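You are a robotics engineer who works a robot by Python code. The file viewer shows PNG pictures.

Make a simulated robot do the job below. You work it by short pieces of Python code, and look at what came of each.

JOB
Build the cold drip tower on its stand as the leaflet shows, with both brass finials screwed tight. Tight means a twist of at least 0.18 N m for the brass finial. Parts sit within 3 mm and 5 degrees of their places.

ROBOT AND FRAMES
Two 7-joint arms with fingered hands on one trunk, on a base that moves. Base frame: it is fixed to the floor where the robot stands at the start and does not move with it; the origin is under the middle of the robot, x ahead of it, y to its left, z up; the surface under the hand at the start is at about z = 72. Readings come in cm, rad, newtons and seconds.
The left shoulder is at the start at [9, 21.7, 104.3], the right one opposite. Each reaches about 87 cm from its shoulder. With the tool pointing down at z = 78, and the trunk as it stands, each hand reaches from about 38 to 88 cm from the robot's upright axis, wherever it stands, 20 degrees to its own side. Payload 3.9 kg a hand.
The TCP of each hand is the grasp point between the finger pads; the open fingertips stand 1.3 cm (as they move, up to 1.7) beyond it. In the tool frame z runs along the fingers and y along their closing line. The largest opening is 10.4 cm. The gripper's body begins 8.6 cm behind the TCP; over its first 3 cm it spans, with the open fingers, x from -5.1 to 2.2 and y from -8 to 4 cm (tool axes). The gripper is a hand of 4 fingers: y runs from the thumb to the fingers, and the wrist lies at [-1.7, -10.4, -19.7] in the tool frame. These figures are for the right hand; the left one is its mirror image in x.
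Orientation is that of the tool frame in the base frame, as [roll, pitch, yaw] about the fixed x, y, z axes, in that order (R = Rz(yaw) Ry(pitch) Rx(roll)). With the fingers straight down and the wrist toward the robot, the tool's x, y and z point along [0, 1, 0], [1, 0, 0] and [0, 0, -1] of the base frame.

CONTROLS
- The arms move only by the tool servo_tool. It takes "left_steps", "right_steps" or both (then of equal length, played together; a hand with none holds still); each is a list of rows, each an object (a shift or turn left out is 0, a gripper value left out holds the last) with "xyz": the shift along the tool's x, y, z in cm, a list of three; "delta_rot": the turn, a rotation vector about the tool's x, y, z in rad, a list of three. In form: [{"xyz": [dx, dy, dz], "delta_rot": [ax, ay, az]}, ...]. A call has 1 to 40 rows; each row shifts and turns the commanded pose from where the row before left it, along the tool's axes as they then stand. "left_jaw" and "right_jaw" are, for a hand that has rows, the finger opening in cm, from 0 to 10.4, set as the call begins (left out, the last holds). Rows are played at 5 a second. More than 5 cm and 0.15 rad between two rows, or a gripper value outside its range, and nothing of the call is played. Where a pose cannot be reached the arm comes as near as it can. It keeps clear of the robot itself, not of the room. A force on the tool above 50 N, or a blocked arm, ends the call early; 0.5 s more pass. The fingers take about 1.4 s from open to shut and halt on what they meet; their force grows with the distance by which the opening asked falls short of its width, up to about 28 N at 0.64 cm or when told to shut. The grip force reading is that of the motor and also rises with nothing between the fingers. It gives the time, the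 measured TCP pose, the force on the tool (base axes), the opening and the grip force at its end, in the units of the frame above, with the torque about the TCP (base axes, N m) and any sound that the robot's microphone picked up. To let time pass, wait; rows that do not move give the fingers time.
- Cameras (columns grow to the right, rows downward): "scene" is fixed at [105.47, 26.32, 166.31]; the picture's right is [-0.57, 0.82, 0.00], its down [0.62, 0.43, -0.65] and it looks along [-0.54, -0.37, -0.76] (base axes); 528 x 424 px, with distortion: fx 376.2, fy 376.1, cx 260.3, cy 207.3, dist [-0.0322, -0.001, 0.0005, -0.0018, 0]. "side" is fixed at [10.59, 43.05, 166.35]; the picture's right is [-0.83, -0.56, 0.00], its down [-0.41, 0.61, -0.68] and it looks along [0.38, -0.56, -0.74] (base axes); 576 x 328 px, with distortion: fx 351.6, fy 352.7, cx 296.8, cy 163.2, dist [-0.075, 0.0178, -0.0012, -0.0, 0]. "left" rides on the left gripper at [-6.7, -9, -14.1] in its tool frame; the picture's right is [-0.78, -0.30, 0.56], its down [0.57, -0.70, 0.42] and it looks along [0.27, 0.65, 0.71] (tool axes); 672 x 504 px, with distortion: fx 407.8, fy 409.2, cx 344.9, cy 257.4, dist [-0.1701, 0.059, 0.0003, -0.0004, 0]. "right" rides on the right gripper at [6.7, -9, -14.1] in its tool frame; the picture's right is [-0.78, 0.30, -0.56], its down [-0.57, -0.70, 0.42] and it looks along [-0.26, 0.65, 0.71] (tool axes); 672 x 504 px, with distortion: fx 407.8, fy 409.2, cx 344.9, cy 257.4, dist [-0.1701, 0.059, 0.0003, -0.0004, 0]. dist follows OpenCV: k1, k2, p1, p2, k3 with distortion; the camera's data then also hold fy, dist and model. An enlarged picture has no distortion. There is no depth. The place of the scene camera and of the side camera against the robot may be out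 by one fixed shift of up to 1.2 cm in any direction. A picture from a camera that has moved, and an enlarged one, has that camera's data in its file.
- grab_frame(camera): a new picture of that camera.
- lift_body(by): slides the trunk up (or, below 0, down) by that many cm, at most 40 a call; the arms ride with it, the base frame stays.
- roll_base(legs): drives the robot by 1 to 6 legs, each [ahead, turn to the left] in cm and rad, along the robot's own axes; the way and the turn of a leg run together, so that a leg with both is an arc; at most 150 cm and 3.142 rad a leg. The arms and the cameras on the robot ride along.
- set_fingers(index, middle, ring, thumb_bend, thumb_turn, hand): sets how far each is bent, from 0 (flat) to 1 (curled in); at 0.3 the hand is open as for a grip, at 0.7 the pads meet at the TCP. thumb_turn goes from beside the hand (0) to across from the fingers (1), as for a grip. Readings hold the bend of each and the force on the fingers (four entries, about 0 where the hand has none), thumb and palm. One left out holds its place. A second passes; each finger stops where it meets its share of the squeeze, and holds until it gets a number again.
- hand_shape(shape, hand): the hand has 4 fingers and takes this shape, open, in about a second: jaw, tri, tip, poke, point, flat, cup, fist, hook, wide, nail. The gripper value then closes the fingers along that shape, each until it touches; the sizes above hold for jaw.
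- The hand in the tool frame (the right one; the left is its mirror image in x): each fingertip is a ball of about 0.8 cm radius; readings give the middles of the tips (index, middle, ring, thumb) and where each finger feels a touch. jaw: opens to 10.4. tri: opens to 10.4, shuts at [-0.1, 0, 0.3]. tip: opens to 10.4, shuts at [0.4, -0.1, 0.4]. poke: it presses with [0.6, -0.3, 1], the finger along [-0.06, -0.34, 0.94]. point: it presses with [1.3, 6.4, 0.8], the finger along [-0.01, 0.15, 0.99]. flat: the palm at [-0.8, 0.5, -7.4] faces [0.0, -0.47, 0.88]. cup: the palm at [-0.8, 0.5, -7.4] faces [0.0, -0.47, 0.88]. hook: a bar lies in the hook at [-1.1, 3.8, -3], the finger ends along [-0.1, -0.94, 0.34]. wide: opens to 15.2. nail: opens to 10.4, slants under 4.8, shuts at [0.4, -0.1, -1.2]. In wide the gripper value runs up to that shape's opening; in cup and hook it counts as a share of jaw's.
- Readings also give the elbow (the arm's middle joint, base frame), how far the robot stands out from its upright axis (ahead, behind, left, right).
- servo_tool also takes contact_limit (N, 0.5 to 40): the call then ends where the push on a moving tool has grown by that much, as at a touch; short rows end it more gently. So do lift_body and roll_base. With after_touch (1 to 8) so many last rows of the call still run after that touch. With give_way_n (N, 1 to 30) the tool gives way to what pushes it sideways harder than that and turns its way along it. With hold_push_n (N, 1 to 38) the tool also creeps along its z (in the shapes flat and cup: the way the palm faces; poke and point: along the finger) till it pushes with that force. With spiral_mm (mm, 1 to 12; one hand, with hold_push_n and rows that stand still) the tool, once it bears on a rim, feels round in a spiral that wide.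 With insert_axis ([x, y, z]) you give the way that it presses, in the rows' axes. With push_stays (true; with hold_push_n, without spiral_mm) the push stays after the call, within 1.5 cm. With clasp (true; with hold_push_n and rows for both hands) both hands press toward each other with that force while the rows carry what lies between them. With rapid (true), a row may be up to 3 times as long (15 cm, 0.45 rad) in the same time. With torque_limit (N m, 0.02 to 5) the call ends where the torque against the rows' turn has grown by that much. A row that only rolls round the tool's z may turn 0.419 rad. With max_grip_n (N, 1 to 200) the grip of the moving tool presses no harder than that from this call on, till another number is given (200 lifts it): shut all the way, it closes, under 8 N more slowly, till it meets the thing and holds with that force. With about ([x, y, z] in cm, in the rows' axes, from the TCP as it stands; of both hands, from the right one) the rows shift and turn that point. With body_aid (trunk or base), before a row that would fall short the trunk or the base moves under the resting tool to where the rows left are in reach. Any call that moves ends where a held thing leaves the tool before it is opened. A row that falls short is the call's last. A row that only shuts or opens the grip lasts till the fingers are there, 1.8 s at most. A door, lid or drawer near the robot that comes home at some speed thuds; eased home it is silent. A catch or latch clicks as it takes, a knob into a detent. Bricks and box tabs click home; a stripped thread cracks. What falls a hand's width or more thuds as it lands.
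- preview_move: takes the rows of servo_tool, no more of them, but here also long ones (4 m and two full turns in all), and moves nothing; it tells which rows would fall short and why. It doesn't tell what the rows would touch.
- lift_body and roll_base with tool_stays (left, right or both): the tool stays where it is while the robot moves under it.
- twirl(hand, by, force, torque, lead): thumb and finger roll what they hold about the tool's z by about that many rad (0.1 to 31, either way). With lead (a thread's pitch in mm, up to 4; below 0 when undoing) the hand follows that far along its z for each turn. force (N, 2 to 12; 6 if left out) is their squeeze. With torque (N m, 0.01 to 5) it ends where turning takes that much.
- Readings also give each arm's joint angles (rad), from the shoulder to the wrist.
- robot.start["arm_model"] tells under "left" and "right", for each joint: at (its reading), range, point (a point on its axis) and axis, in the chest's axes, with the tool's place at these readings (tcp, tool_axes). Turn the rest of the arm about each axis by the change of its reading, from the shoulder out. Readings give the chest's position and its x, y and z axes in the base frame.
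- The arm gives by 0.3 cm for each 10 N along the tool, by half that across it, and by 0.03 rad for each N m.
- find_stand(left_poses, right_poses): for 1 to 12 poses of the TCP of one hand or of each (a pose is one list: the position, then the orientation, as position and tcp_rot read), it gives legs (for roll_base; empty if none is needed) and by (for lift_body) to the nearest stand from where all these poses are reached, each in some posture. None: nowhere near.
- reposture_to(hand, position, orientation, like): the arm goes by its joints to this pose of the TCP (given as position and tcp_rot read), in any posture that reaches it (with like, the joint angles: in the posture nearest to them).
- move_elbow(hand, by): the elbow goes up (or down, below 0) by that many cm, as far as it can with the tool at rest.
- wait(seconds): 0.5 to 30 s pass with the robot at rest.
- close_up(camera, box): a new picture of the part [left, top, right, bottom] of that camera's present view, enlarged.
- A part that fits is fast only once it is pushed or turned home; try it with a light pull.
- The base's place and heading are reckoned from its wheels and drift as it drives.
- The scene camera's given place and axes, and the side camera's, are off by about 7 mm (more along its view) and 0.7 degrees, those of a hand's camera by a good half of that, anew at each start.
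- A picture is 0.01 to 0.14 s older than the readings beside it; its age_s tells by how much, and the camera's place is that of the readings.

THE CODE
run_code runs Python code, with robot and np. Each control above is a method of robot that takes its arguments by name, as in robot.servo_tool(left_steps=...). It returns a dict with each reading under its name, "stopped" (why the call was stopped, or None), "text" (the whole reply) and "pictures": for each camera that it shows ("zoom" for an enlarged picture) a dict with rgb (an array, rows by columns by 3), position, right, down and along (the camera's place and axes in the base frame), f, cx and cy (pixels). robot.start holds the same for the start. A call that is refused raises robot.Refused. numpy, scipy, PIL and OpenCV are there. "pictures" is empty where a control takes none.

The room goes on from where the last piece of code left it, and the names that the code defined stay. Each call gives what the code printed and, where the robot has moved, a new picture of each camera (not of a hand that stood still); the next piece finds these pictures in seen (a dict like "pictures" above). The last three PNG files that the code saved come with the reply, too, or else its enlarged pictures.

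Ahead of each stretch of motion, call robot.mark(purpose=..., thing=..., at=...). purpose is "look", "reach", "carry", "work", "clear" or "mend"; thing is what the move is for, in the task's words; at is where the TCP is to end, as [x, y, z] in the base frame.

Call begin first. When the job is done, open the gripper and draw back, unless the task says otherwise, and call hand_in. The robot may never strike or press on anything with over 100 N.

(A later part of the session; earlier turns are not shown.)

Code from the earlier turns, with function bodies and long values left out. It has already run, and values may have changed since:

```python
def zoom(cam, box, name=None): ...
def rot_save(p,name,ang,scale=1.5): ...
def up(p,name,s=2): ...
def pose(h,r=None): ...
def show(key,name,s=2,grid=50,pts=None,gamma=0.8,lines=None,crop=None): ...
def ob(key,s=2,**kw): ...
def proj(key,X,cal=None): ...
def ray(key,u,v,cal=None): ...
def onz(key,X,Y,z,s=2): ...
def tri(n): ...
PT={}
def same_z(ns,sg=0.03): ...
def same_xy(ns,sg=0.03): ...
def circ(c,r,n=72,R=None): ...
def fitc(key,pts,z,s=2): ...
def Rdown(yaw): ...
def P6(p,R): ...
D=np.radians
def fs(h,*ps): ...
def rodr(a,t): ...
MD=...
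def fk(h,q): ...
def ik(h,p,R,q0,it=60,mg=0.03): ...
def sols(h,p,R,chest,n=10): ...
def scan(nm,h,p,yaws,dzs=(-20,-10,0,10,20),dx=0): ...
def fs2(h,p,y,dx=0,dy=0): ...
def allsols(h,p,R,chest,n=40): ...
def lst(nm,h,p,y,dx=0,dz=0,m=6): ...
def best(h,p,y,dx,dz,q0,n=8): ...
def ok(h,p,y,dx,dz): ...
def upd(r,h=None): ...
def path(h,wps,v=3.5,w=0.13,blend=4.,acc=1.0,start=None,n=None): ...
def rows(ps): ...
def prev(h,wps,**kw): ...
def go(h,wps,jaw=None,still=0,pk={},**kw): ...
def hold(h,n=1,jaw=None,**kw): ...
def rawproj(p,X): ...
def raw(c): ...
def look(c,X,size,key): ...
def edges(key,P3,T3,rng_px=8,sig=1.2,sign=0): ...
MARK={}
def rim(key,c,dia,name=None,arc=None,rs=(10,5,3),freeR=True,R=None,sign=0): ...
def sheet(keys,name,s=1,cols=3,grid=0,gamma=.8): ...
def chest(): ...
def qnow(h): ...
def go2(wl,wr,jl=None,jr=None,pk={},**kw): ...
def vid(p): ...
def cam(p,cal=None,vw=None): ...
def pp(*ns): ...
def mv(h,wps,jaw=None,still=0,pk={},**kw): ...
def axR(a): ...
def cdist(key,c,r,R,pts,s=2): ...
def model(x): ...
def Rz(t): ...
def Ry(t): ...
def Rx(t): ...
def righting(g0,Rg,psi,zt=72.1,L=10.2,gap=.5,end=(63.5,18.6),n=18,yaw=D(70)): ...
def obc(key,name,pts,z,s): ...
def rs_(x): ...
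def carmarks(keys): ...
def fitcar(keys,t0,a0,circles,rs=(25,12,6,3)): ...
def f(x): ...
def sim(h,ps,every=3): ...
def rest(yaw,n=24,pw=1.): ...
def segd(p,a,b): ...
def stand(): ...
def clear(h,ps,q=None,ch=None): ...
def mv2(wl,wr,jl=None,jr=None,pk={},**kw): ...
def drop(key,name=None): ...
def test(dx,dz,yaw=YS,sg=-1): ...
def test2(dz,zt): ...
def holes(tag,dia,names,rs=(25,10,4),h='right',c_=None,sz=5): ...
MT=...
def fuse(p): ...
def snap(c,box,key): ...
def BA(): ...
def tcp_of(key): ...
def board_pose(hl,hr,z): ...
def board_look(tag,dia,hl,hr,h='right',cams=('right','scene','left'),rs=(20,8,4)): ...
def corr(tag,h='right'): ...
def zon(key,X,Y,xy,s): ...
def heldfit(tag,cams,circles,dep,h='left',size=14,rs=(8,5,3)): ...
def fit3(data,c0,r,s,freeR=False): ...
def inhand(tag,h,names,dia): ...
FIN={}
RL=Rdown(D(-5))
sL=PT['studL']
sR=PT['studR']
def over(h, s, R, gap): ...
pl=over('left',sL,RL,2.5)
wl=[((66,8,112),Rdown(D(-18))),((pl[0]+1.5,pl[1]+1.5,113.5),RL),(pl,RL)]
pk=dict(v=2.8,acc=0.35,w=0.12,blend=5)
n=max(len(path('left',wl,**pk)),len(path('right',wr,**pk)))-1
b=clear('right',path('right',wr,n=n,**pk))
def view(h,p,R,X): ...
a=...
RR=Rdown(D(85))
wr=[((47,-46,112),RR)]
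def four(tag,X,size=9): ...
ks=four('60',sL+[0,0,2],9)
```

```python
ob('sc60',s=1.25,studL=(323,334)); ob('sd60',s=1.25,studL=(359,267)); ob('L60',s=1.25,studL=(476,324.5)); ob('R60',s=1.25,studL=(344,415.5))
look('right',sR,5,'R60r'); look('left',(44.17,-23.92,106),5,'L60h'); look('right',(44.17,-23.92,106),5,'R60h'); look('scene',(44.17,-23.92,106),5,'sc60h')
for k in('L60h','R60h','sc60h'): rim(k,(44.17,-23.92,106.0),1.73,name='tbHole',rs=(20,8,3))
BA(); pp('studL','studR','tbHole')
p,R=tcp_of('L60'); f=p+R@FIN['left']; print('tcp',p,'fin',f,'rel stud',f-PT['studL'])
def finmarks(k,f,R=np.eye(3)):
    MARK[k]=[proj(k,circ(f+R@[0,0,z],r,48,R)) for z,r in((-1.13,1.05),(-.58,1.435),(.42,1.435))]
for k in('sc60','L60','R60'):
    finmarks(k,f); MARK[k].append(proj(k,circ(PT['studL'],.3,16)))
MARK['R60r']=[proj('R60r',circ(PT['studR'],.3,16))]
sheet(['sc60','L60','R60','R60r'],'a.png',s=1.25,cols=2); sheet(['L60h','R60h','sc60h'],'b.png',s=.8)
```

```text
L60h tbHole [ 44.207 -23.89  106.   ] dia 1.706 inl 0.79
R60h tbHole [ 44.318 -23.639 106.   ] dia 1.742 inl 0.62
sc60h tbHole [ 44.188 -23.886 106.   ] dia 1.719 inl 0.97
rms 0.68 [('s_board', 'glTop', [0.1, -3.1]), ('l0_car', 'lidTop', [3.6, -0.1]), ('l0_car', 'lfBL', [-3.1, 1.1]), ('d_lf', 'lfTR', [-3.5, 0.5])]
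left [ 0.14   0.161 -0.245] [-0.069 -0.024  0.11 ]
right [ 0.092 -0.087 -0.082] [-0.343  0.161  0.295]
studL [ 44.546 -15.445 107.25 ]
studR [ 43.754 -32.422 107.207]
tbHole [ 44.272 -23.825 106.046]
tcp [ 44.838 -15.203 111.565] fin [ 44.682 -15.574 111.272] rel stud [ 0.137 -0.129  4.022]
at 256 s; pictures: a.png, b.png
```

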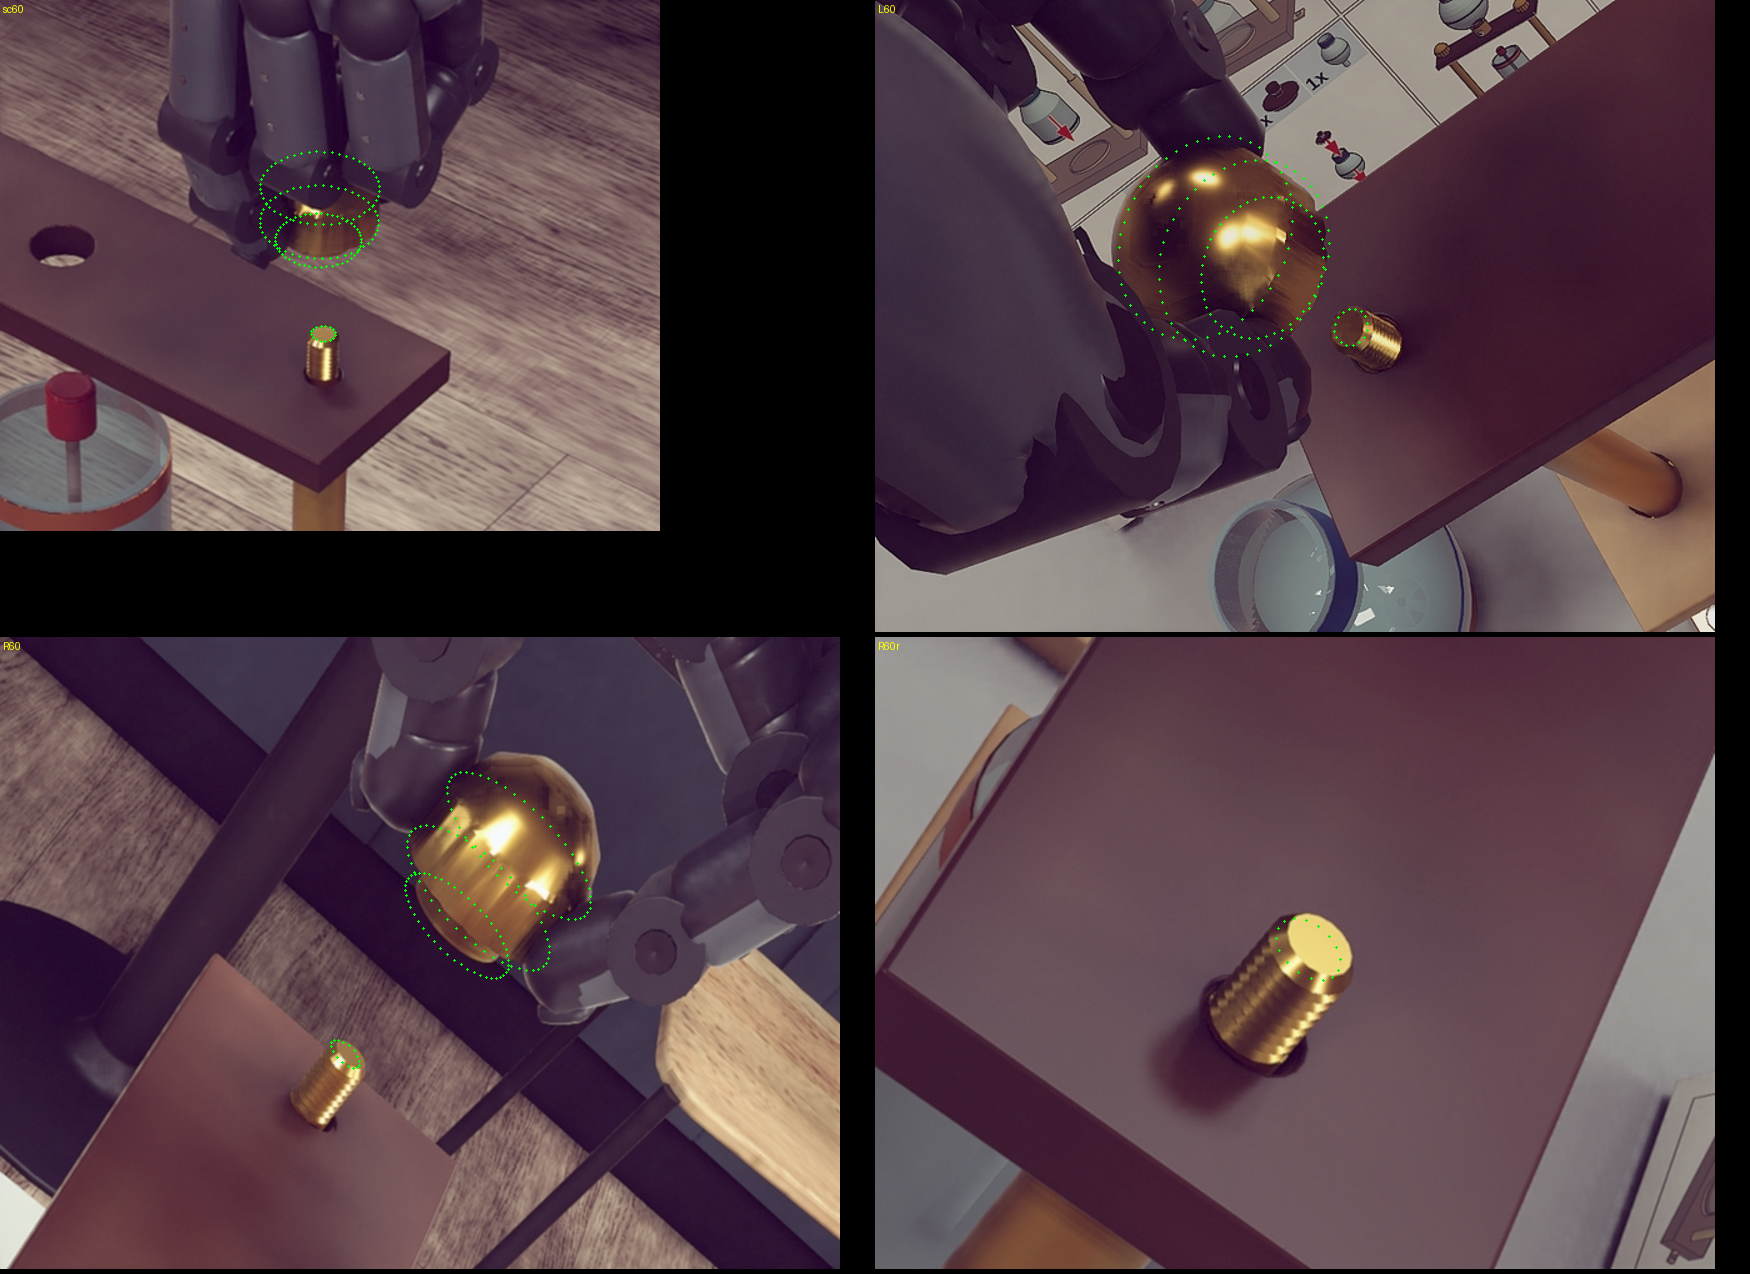

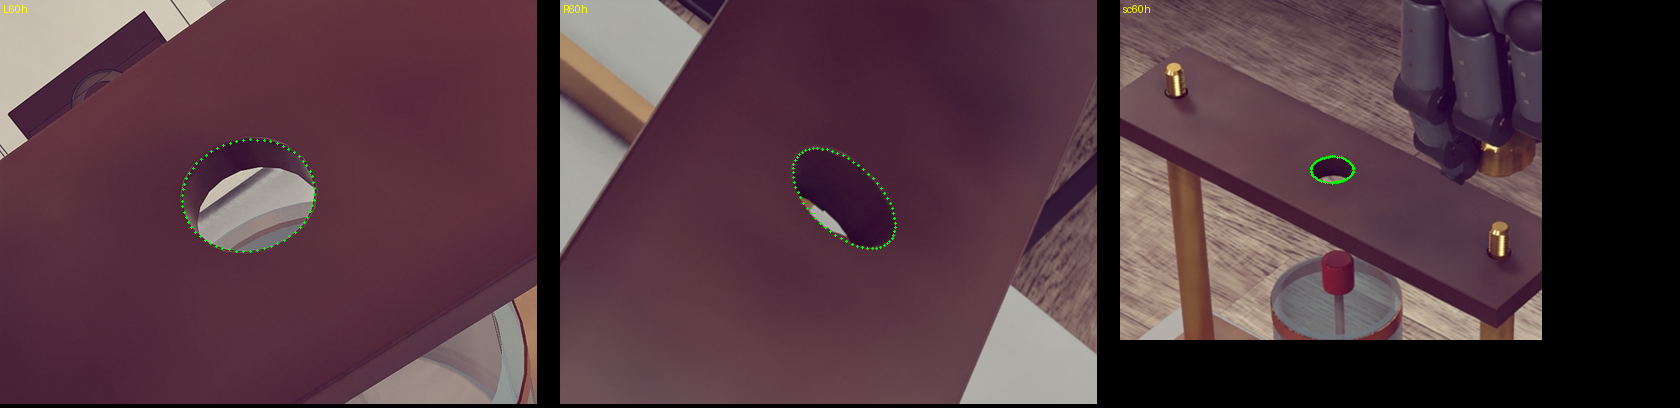

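```python
ob('R60r',s=1.25,studR=(1319-875,943-637.5)); BA(); pp('studL','studR','tbHole')
p,R=tcp_of('L60'); f=p+R@FIN['left']; print(f)
look('right',f,4.2,'R61'); look('left',f,4.2,'L61'); look('scene',f-[0,0,1],4.2,'sc61')
for k in('sc61','L61','R61'): MARK[k]=[proj(k,np.array([f+[0,0,z] for z in np.arange(-4,2.1,.5)]))]
sheet(['sc61','L61','R61'],'a.png',s=1.25,cols=2,gamma=.7)
```

```text
rms 0.69 [('s_board', 'glTop', [0.1, -3.1]), ('l0_car', 'lidTop', [3.6, -0.1]), ('l0_car', 'lfBL', [-3.1, 1.1]), ('d_lf', 'lfTR', [-3.5, 0.5]), ('R60', 'studL', [3.3, 0.7])]
left [ 0.133  0.167 -0.241] [-0.062 -0.017  0.118]
right [ 0.081 -0.085 -0.086] [-0.342  0.174  0.311]
studL [ 44.548 -15.439 107.242]
studR [ 43.755 -32.409 107.214]
tbHole [ 44.256 -23.833 106.006]
[ 44.657 -15.584 111.284]
at 256 s; pictures: a.png
```

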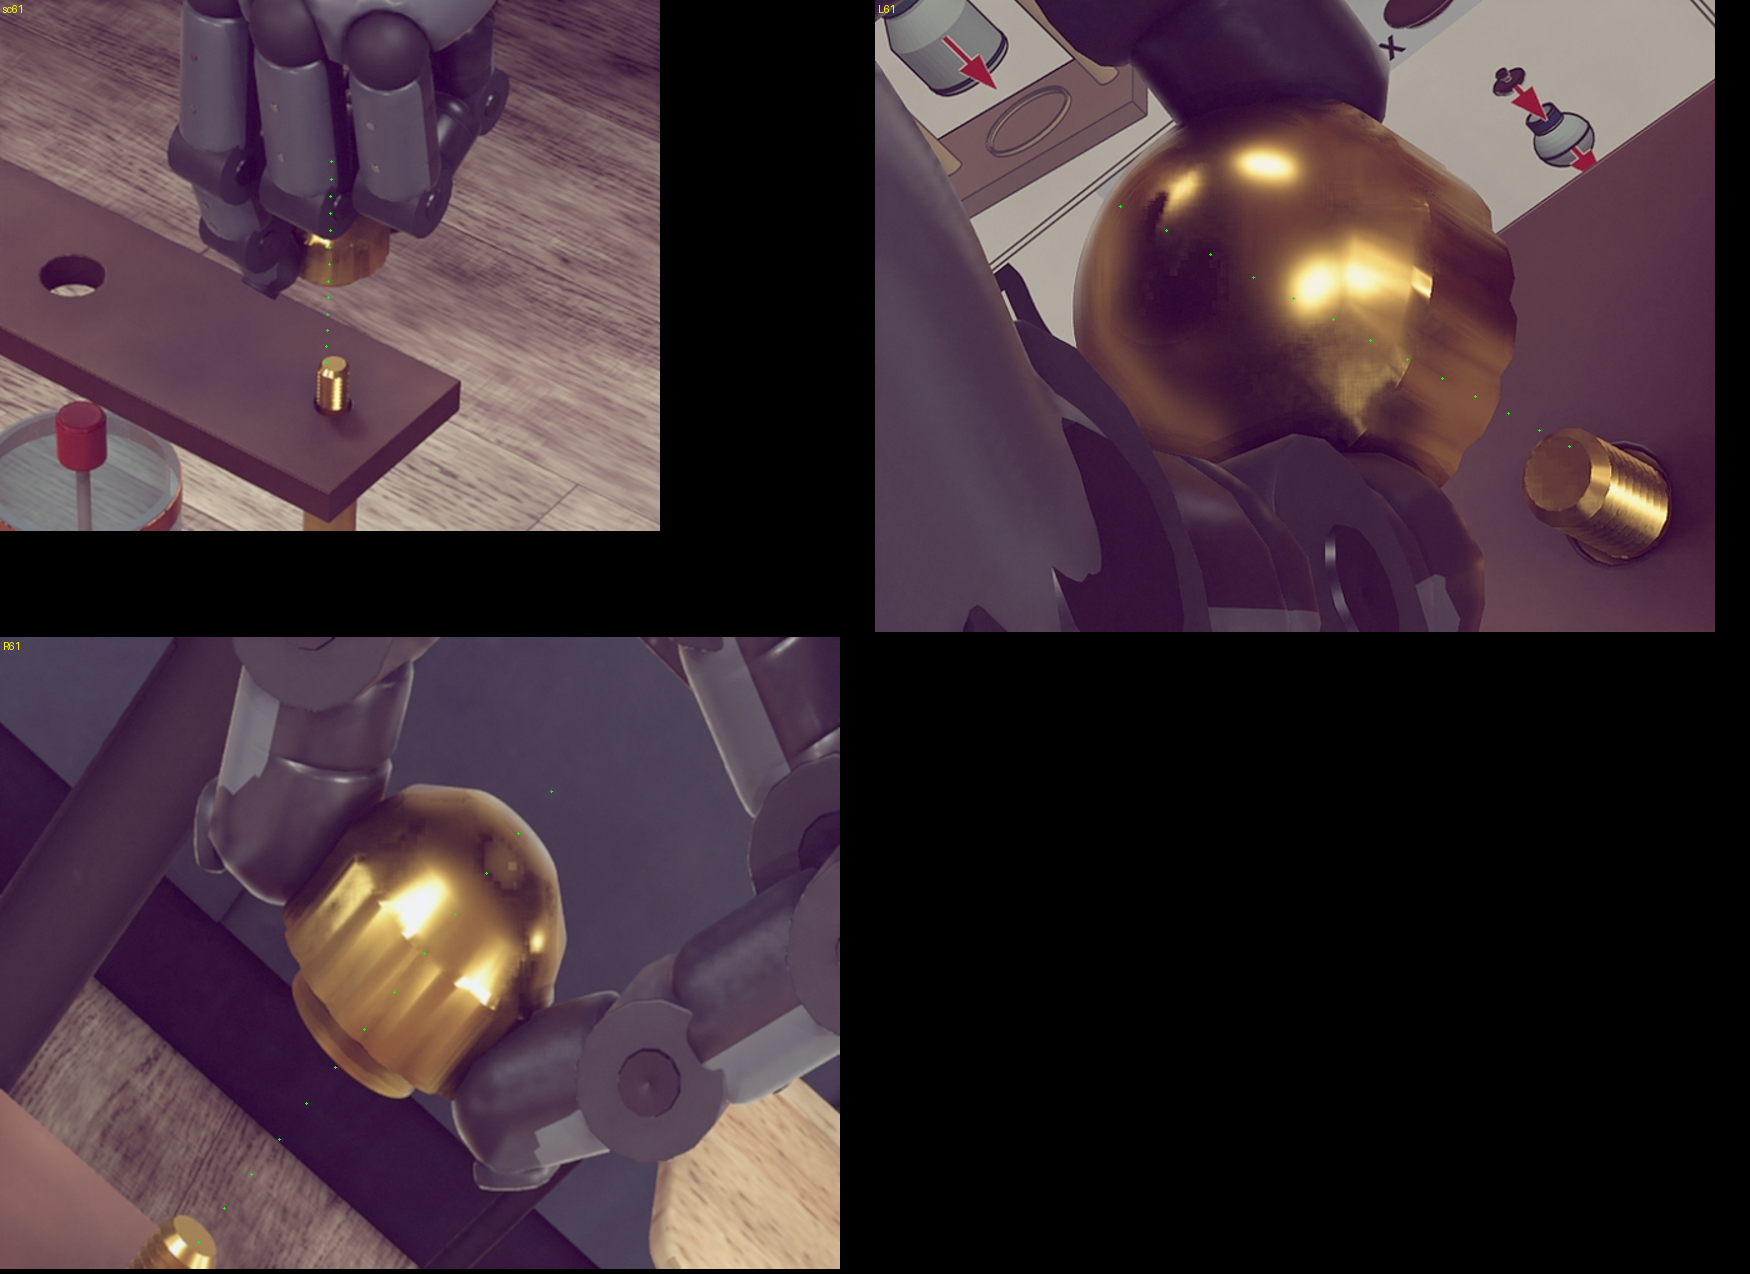

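```python
def rel(h,d,**kw):
    p,R=pose(h); return mv(h,[(p+np.array(d,float),None)],**kw)
robot.mark(purpose='carry',thing='left brass finial',at=[44.7,-15.1,108.5])
r=rel('left',(-0.09,0.2,-2.55),pk=dict(v=0.7,acc=0.25),contact_limit=2.5)
X=sL+[0,0,1]
look('right',X,4.2,'R62'); look('left',X,5,'L62'); look('scene',X,4.2,'sc62'); look('side',X,4.2,'sd62')
for k in('sc62','L62','R62','sd62'): MARK[k]=[proj(k,np.array([PT['studL']+[0,0,z] for z in np.arange(-1,3.1,.5)]))]
sheet(['sc62','L62','R62','sd62'],'a.png',s=1.25,cols=2,gamma=.7)
```

```text
left t 257.9 p [44.6, -15.01, 108.83] rpy [3.139, 0.002, 1.487] F [0.5, 0.2, -0.5] T [-0.03, 0.02, -0.03] open 1.98 gf 9.4 ff [8.9, 0.1, 0.0, 0.0, 8.9, 0.0] q [1.38, 0.33, -1.6, 2.04, 0.65, -1.61, 1.99] chest [4.44, 0.01, 137.82]
extra {'left_touch': [[-0.71, 1.02, 0.43], None, None, [-0.1, -1.45, 0.27]], 'right_touch': [[0.61, 1.23, 0.41], None, None, [0.33, -1.49, 0.22]], "left joints allow a turn about the tool's z of": [1.396, -1.222]}
at 258 s; pictures: scene, left, side, a.png
```

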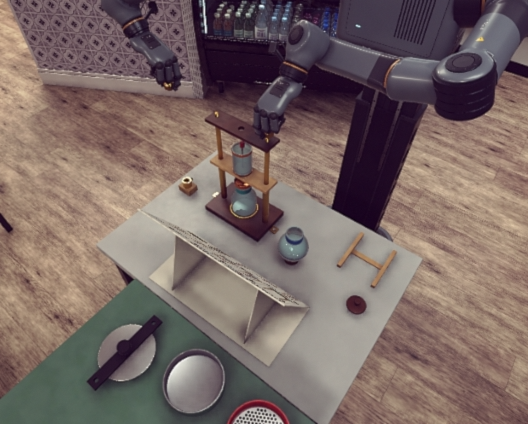

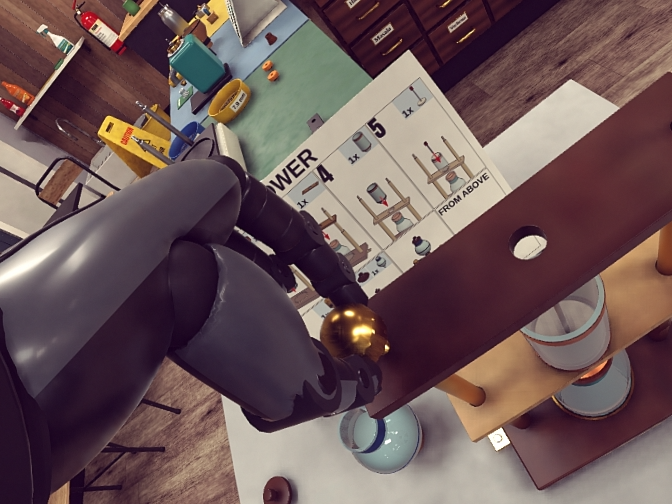

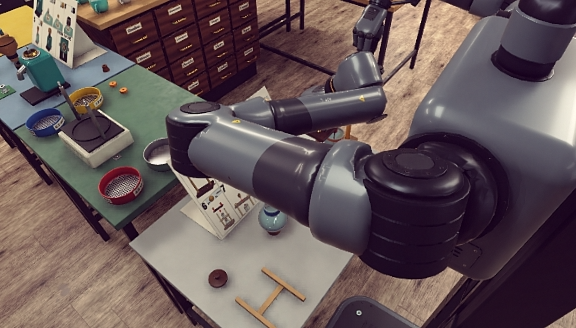

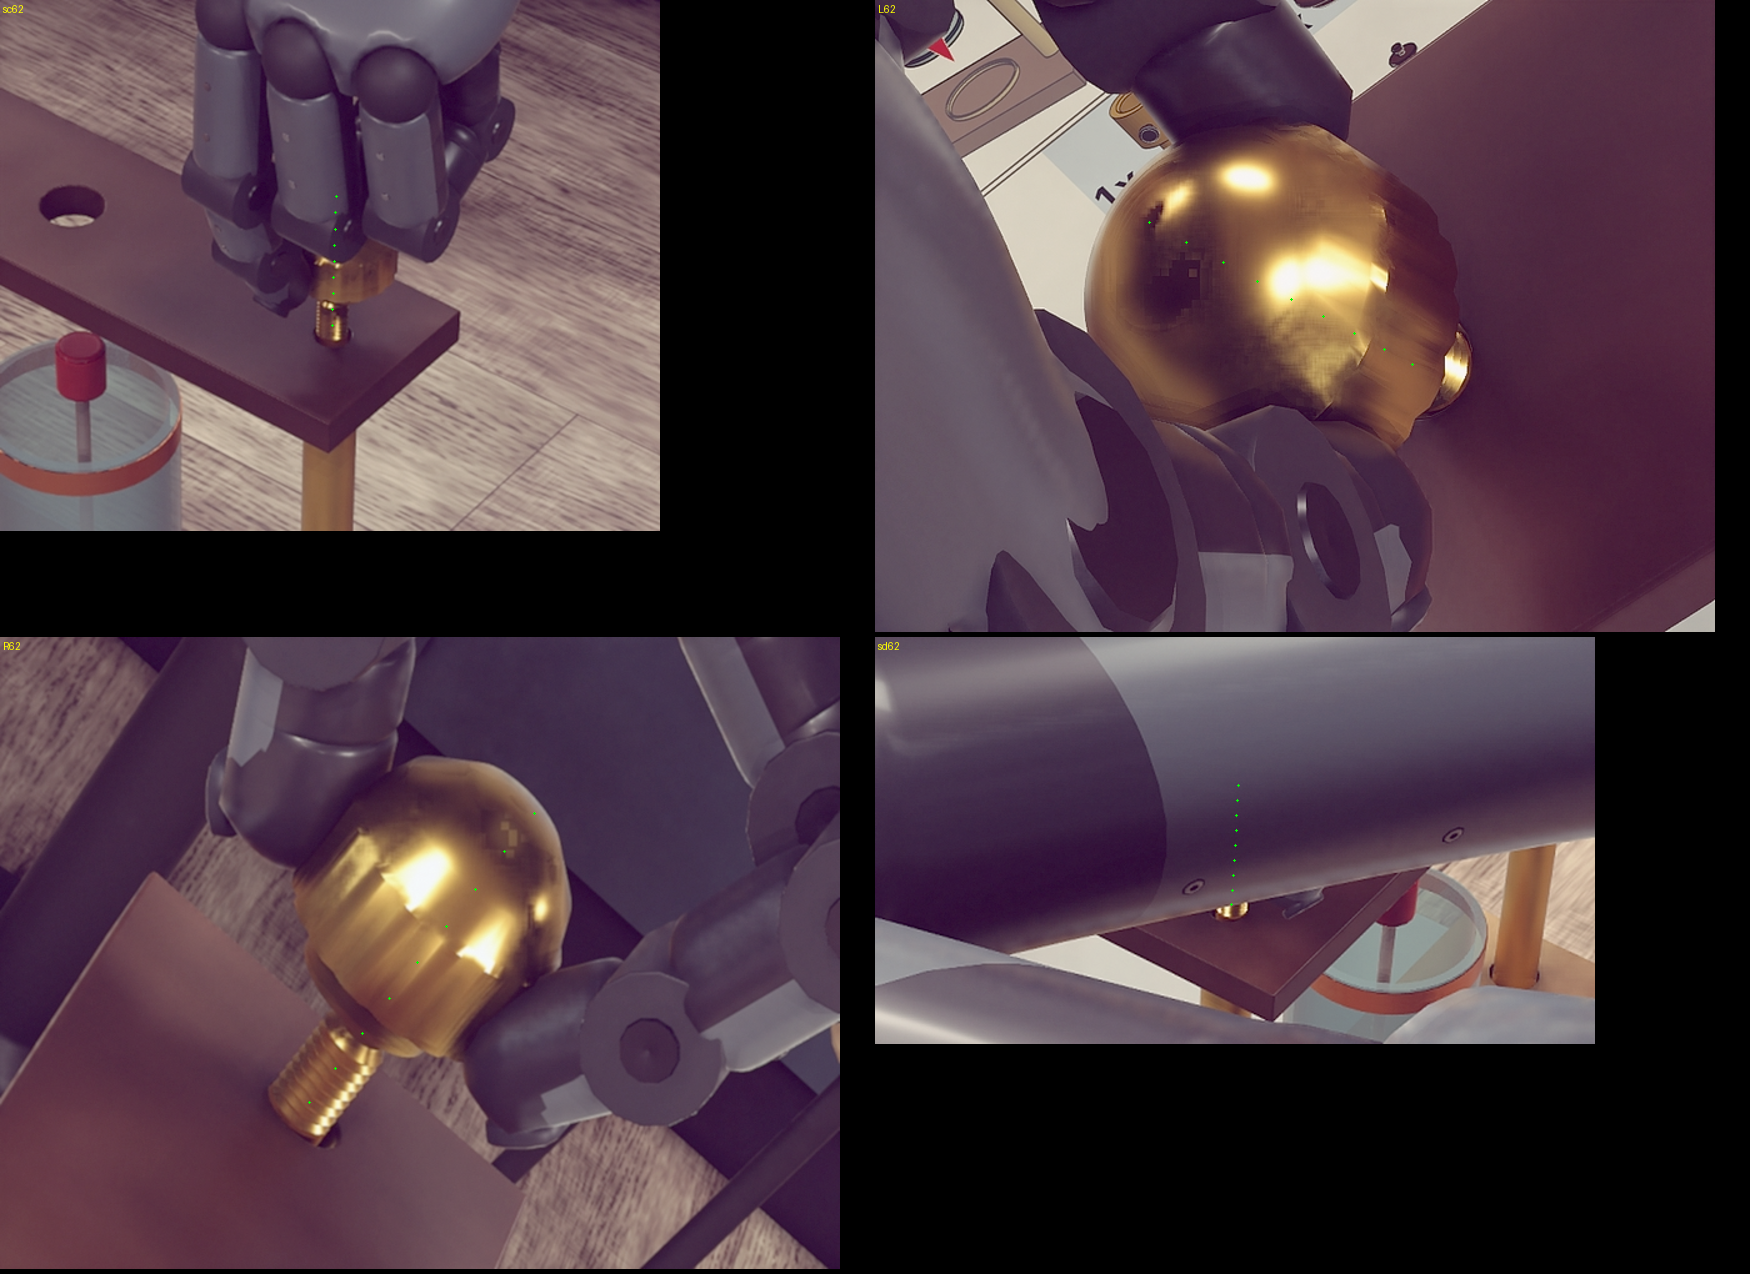

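```python
p,R=pose('left')
def st(h,ds,**kw):
    p,R=pose(h); return upd(robot.servo_tool(**{h+'_steps':[{'xyz':[float(x) for x in R.T@np.array(d,float)]} for d in ds]},**kw),h)
r=st('left',[(0.08,0,-0.06),(0.06,0,-0.08)]+[(0,0,-0.1)]*10,contact_limit=2.5)
print(r['text'][-600:])
look('right',X,4.2,'R63'); look('left',X,5,'L63'); look('scene',X,4.2,'sc63')
for k in('sc63','L63','R63'): MARK[k]=[proj(k,np.array([PT['studL']+[0,0,z] for z in np.arange(-1,3.1,.5)]))]
sheet(['sc63','L63','R63'],'a.png',s=1.25,cols=2,gamma=.7)
```

```text
left t 261.1 p [44.81, -15.13, 107.79] rpy [3.139, 0.002, 1.487] F [-0.4, -3.2, -1.3] T [0.0, -0.02, 0.04] open 1.98 gf 9.9 ff [9.1, 0.0, 0.0, 0.1, 9.4, 0.0] q [1.36, 0.32, -1.62, 2.02, 0.63, -1.59, 2.0] chest [4.42, -0.04, 137.82]
STOPPED: stopped in row 12 (left hand): the force on the tool changed by as much as was asked; the commanded pose now lies on the row's line, as far along as the tool got
extra {'left_touch': [[-0.65, 1.02, 0.37], None, None, [-0.25, -1.5, 0.35]], 'right_touch': [[0.6, 1.18, 0.41], None, None, [0.28, -1.39, 0.27]], "left joints allow a turn about the tool's z of": [1.396, -1.222], 'stopped in row 12 (left hand)': "the force on the tool changed by as much as was asked; the commanded pose now lies on the row's line, as far along as the tool got"}
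[0.28, -1.39, 0.27]]
right_joint angles: [-0.106, 1.374, 0.183, 1.702, 2.026, -1.562, -1.388]
right_elbow: [12.9, -50.62, 132.58]
left joints allow a turn about the tool's z of: [1.396, -1.222]
trunk travel left (down, up): [-83.1, 10.9]
robot x, y, heading: [4.51, 0.15, 0.003]
stands out: [47.3, 23.5, 29.5, 61.6]
chest position: [4.42, -0.04, 137.82]
chest axes: [[1.0, 0.0011, -0.0001], [-0.0011, 1.0, 0.0008], [0.0001, -0.0008, 1.0]]
stopped in row 12 (left hand): the force on the tool changed by as much as was asked; the commanded pose now lies on the row's line, as far along as the tool got
at 261 s; pictures: scene, left, side, a.png
```

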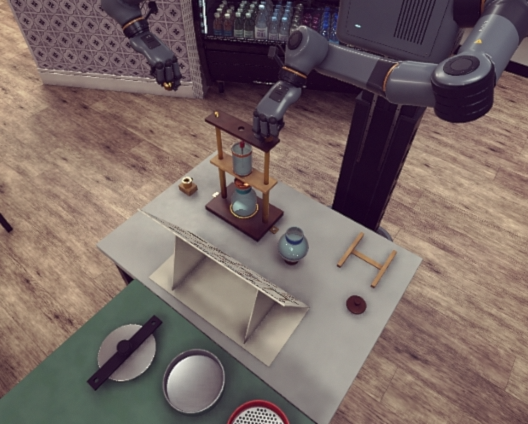

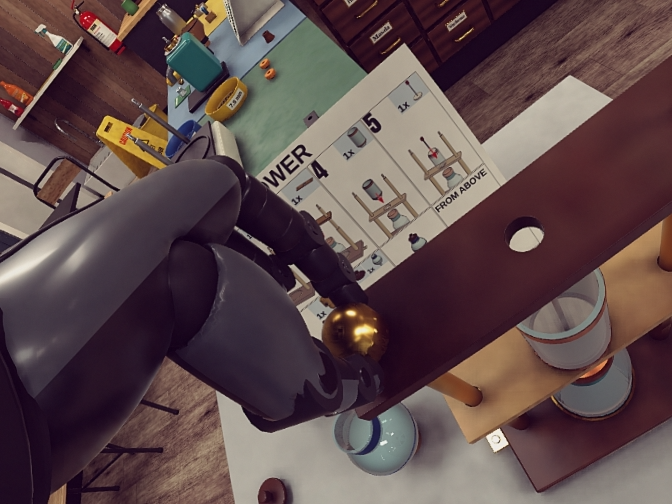

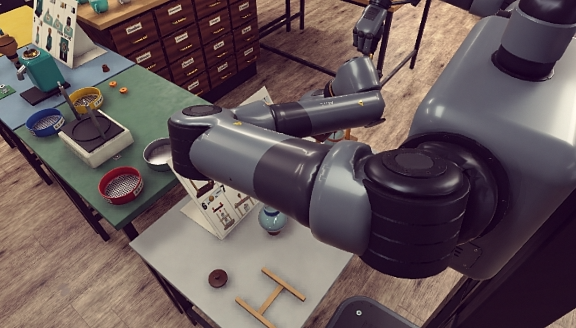

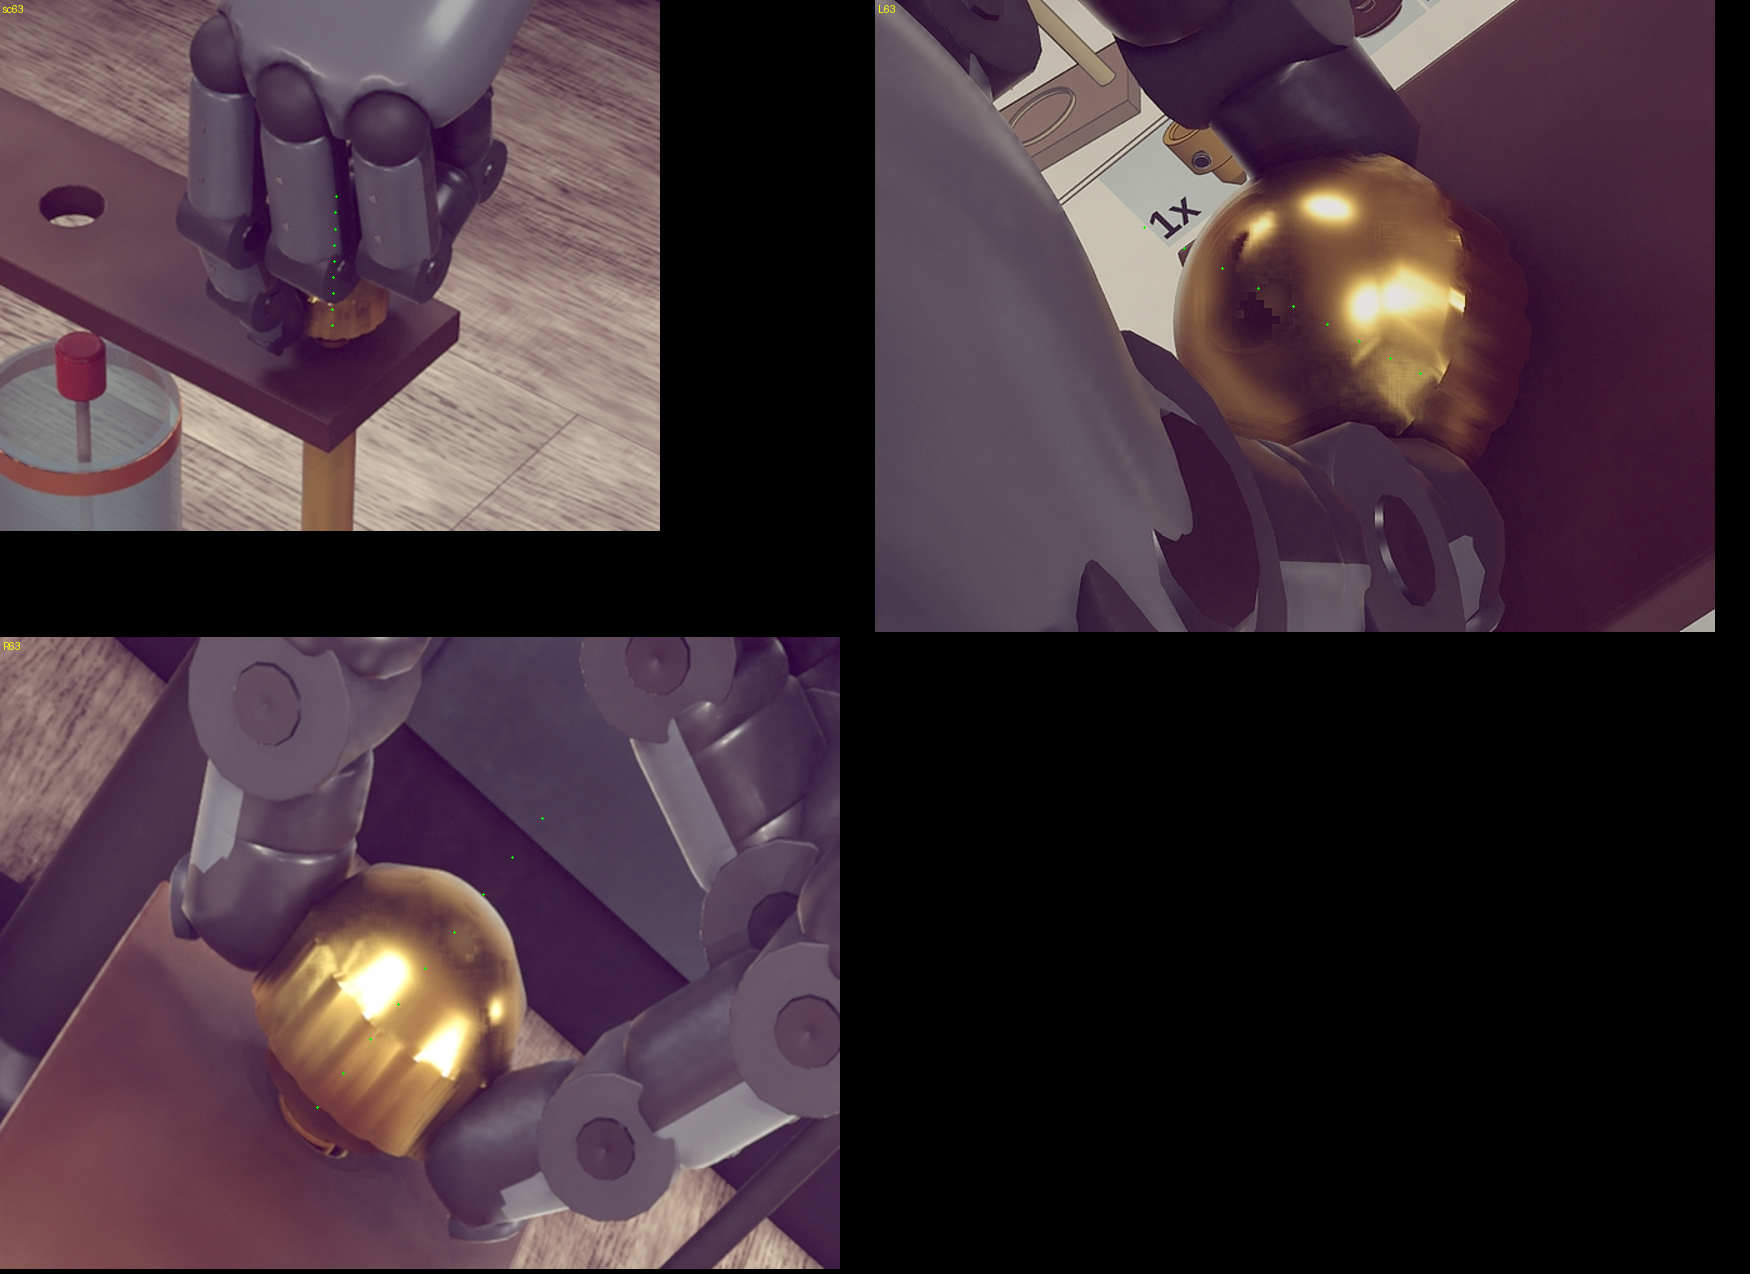

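```python
r=st('left',[(0,-0.04,-0.04)]+[(0,0,-0.06)]*7,contact_limit=2.5)
look('right',X,4.2,'R64'); look('left',X,5,'L64'); look('scene',X,4.2,'sc64')
for k in('sc64','L64','R64'): MARK[k]=[proj(k,np.array([PT['studL']+[0,0,z] for z in np.arange(-1,3.1,.5)]))]
sheet(['sc64','L64','R64'],'a.png',s=1.25,cols=2,gamma=.7)
```

```text
left t 262.4 p [44.79, -15.14, 107.76] rpy [3.138, 0.002, 1.487] F [-0.2, -1.5, 1.4] T [-0.04, -0.05, 0.0] open 1.98 gf 9.6 ff [10.0, 0.1, 0.0, 0.0, 8.9, 0.0] q [1.36, 0.32, -1.62, 2.02, 0.63, -1.59, 2.0] chest [4.44, -0.01, 137.83]
STOPPED: stopped in row 4 (left hand): the force on the tool changed by as much as was asked; the commanded pose now lies on the row's line, as far along as the tool got
extra {'left_touch': [[-0.76, 1.0, 0.47], None, None, [-0.15, -1.52, 0.32]], 'right_touch': [[0.6, 1.21, 0.43], None, None, [0.29, -1.46, 0.29]], "left joints allow a turn about the tool's z of": [1.396, -1.222], 'stopped in row 4 (left hand)': "the force on the tool changed by as much as was asked; the commanded pose now lies on the row's line, as far along as the tool got"}
at 262 s; pictures: scene, side, a.png
```

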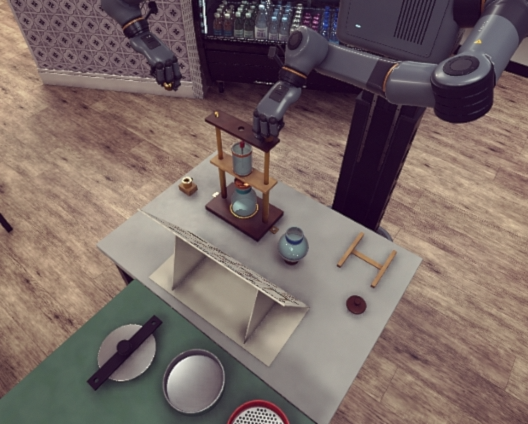

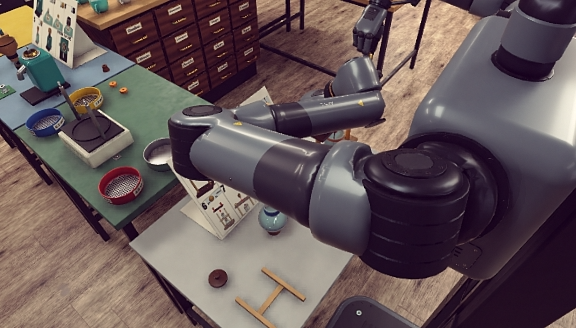

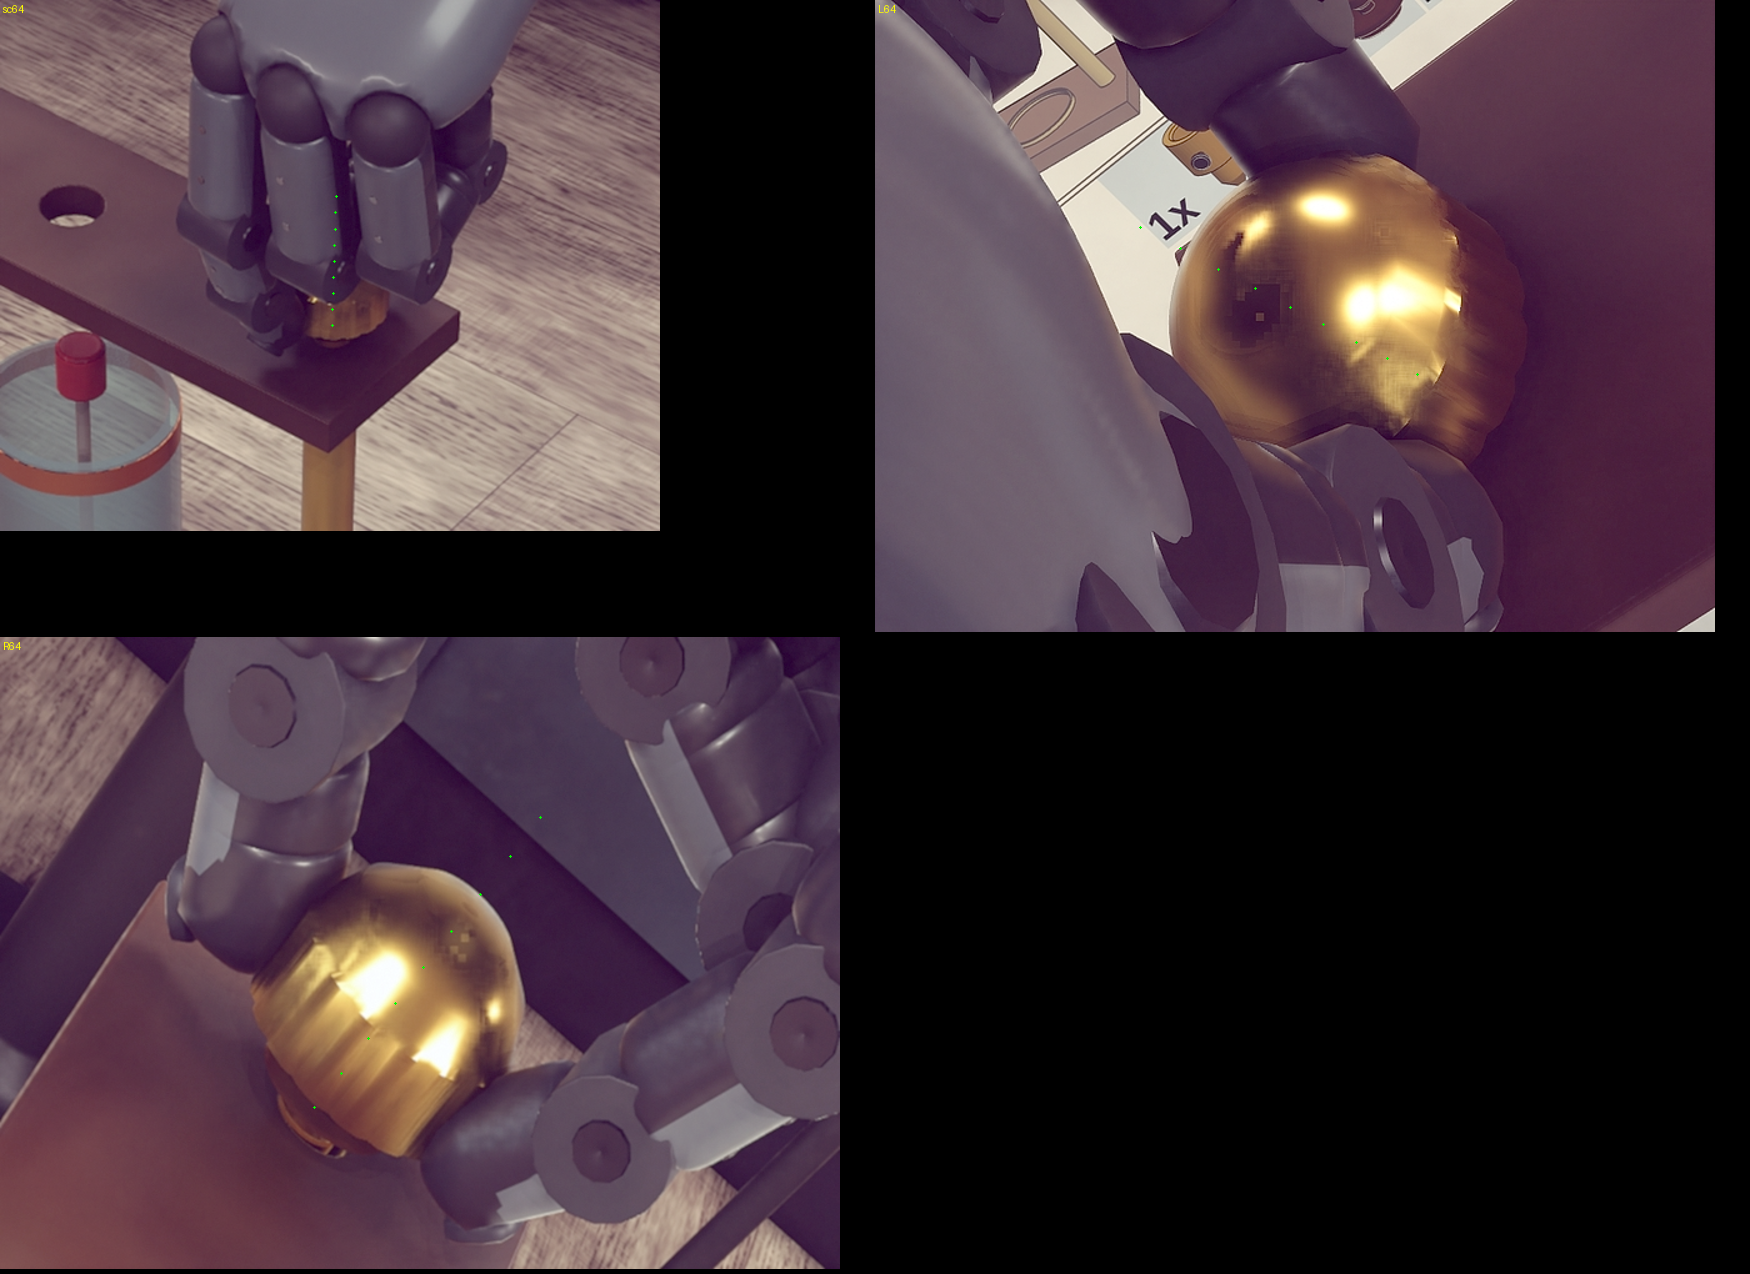

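```python
robot.mark(purpose='work',thing='left brass finial',at=[44.8,-15.1,107.3])
r=upd(robot.twirl(hand='left',by=12.5,force=7,torque=0.25,lead=1.25),'left')
print(r['text'][-700:])
look('right',X,4.2,'R65'); look('left',X,5,'L65'); look('scene',X,4.2,'sc65')
for k in('sc65','L65','R65'): MARK[k]=[proj(k,np.array([PT['studL']+[0,0,z] for z in np.arange(-1,3.1,.5)]))]
sheet(['sc65','L65','R65','R64'],'a.png',s=1.25,cols=2,gamma=.7)
```

```text
left t 326.0 p [44.44, -15.33, 107.56] rpy [-3.138, -0.016, 0.433] F [0.1, 0.5, -1.0] T [-0.01, -0.01, -0.02] open 2.4 gf 0.1 ff [0.1, 0.1, 0.0, 0.0, 0.3, 0.1] q [0.91, 0.46, -1.27, 2.06, 0.65, -1.15, 0.58] chest [4.44, 0.03, 137.84]
extra {'left_mean force': [-0.03, 0.3, -0.34], 'right_mean force': [-0.23, -0.17, -0.75], 'right_touch': [[0.61, 1.21, 0.41], None, None, [0.19, -1.35, 0.28]], 'fingers rolled': 9.425, 'strokes': 9}
t_opening: 2.1
right_grasp_force: 9.9
right_shape: tip
right_bend: [0.63, 1.0, 1.0, 0.61, 1.0]
right_finger forces: [8.6, 0.0, 0.0, 0.0, 8.6, 0.0]
right_fingertips: [[0.73, 1.63, 0.41], [-1.09, -0.31, -5.64], [-3.03, -0.52, -6.54], [0.07, -2.02, 0.16]]
right_touch: [[0.61, 1.21, 0.41], -, -, [0.19, -1.35, 0.28]]
right_joint angles: [-0.106, 1.372, 0.183, 1.702, 2.026, -1.562, -1.388]
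right_elbow: [12.74, -50.47, 132.31]
trunk travel left (down, up): [-83.1, 10.9]
robot x, y, heading: [4.51, 0.15, 0.003]
stands out: [47.3, 23.5, 34.6, 61.5]
chest position: [4.44, 0.03, 137.84]
chest axes: [[1.0, 0.0012, -0.0002], [-0.0012, 1.0, 0.0002], [0.0002, -0.0002, 1.0]]
fingers rolled: 9.425
strokes: 9
at 326 s; pictures: scene, left, side, a.png
```

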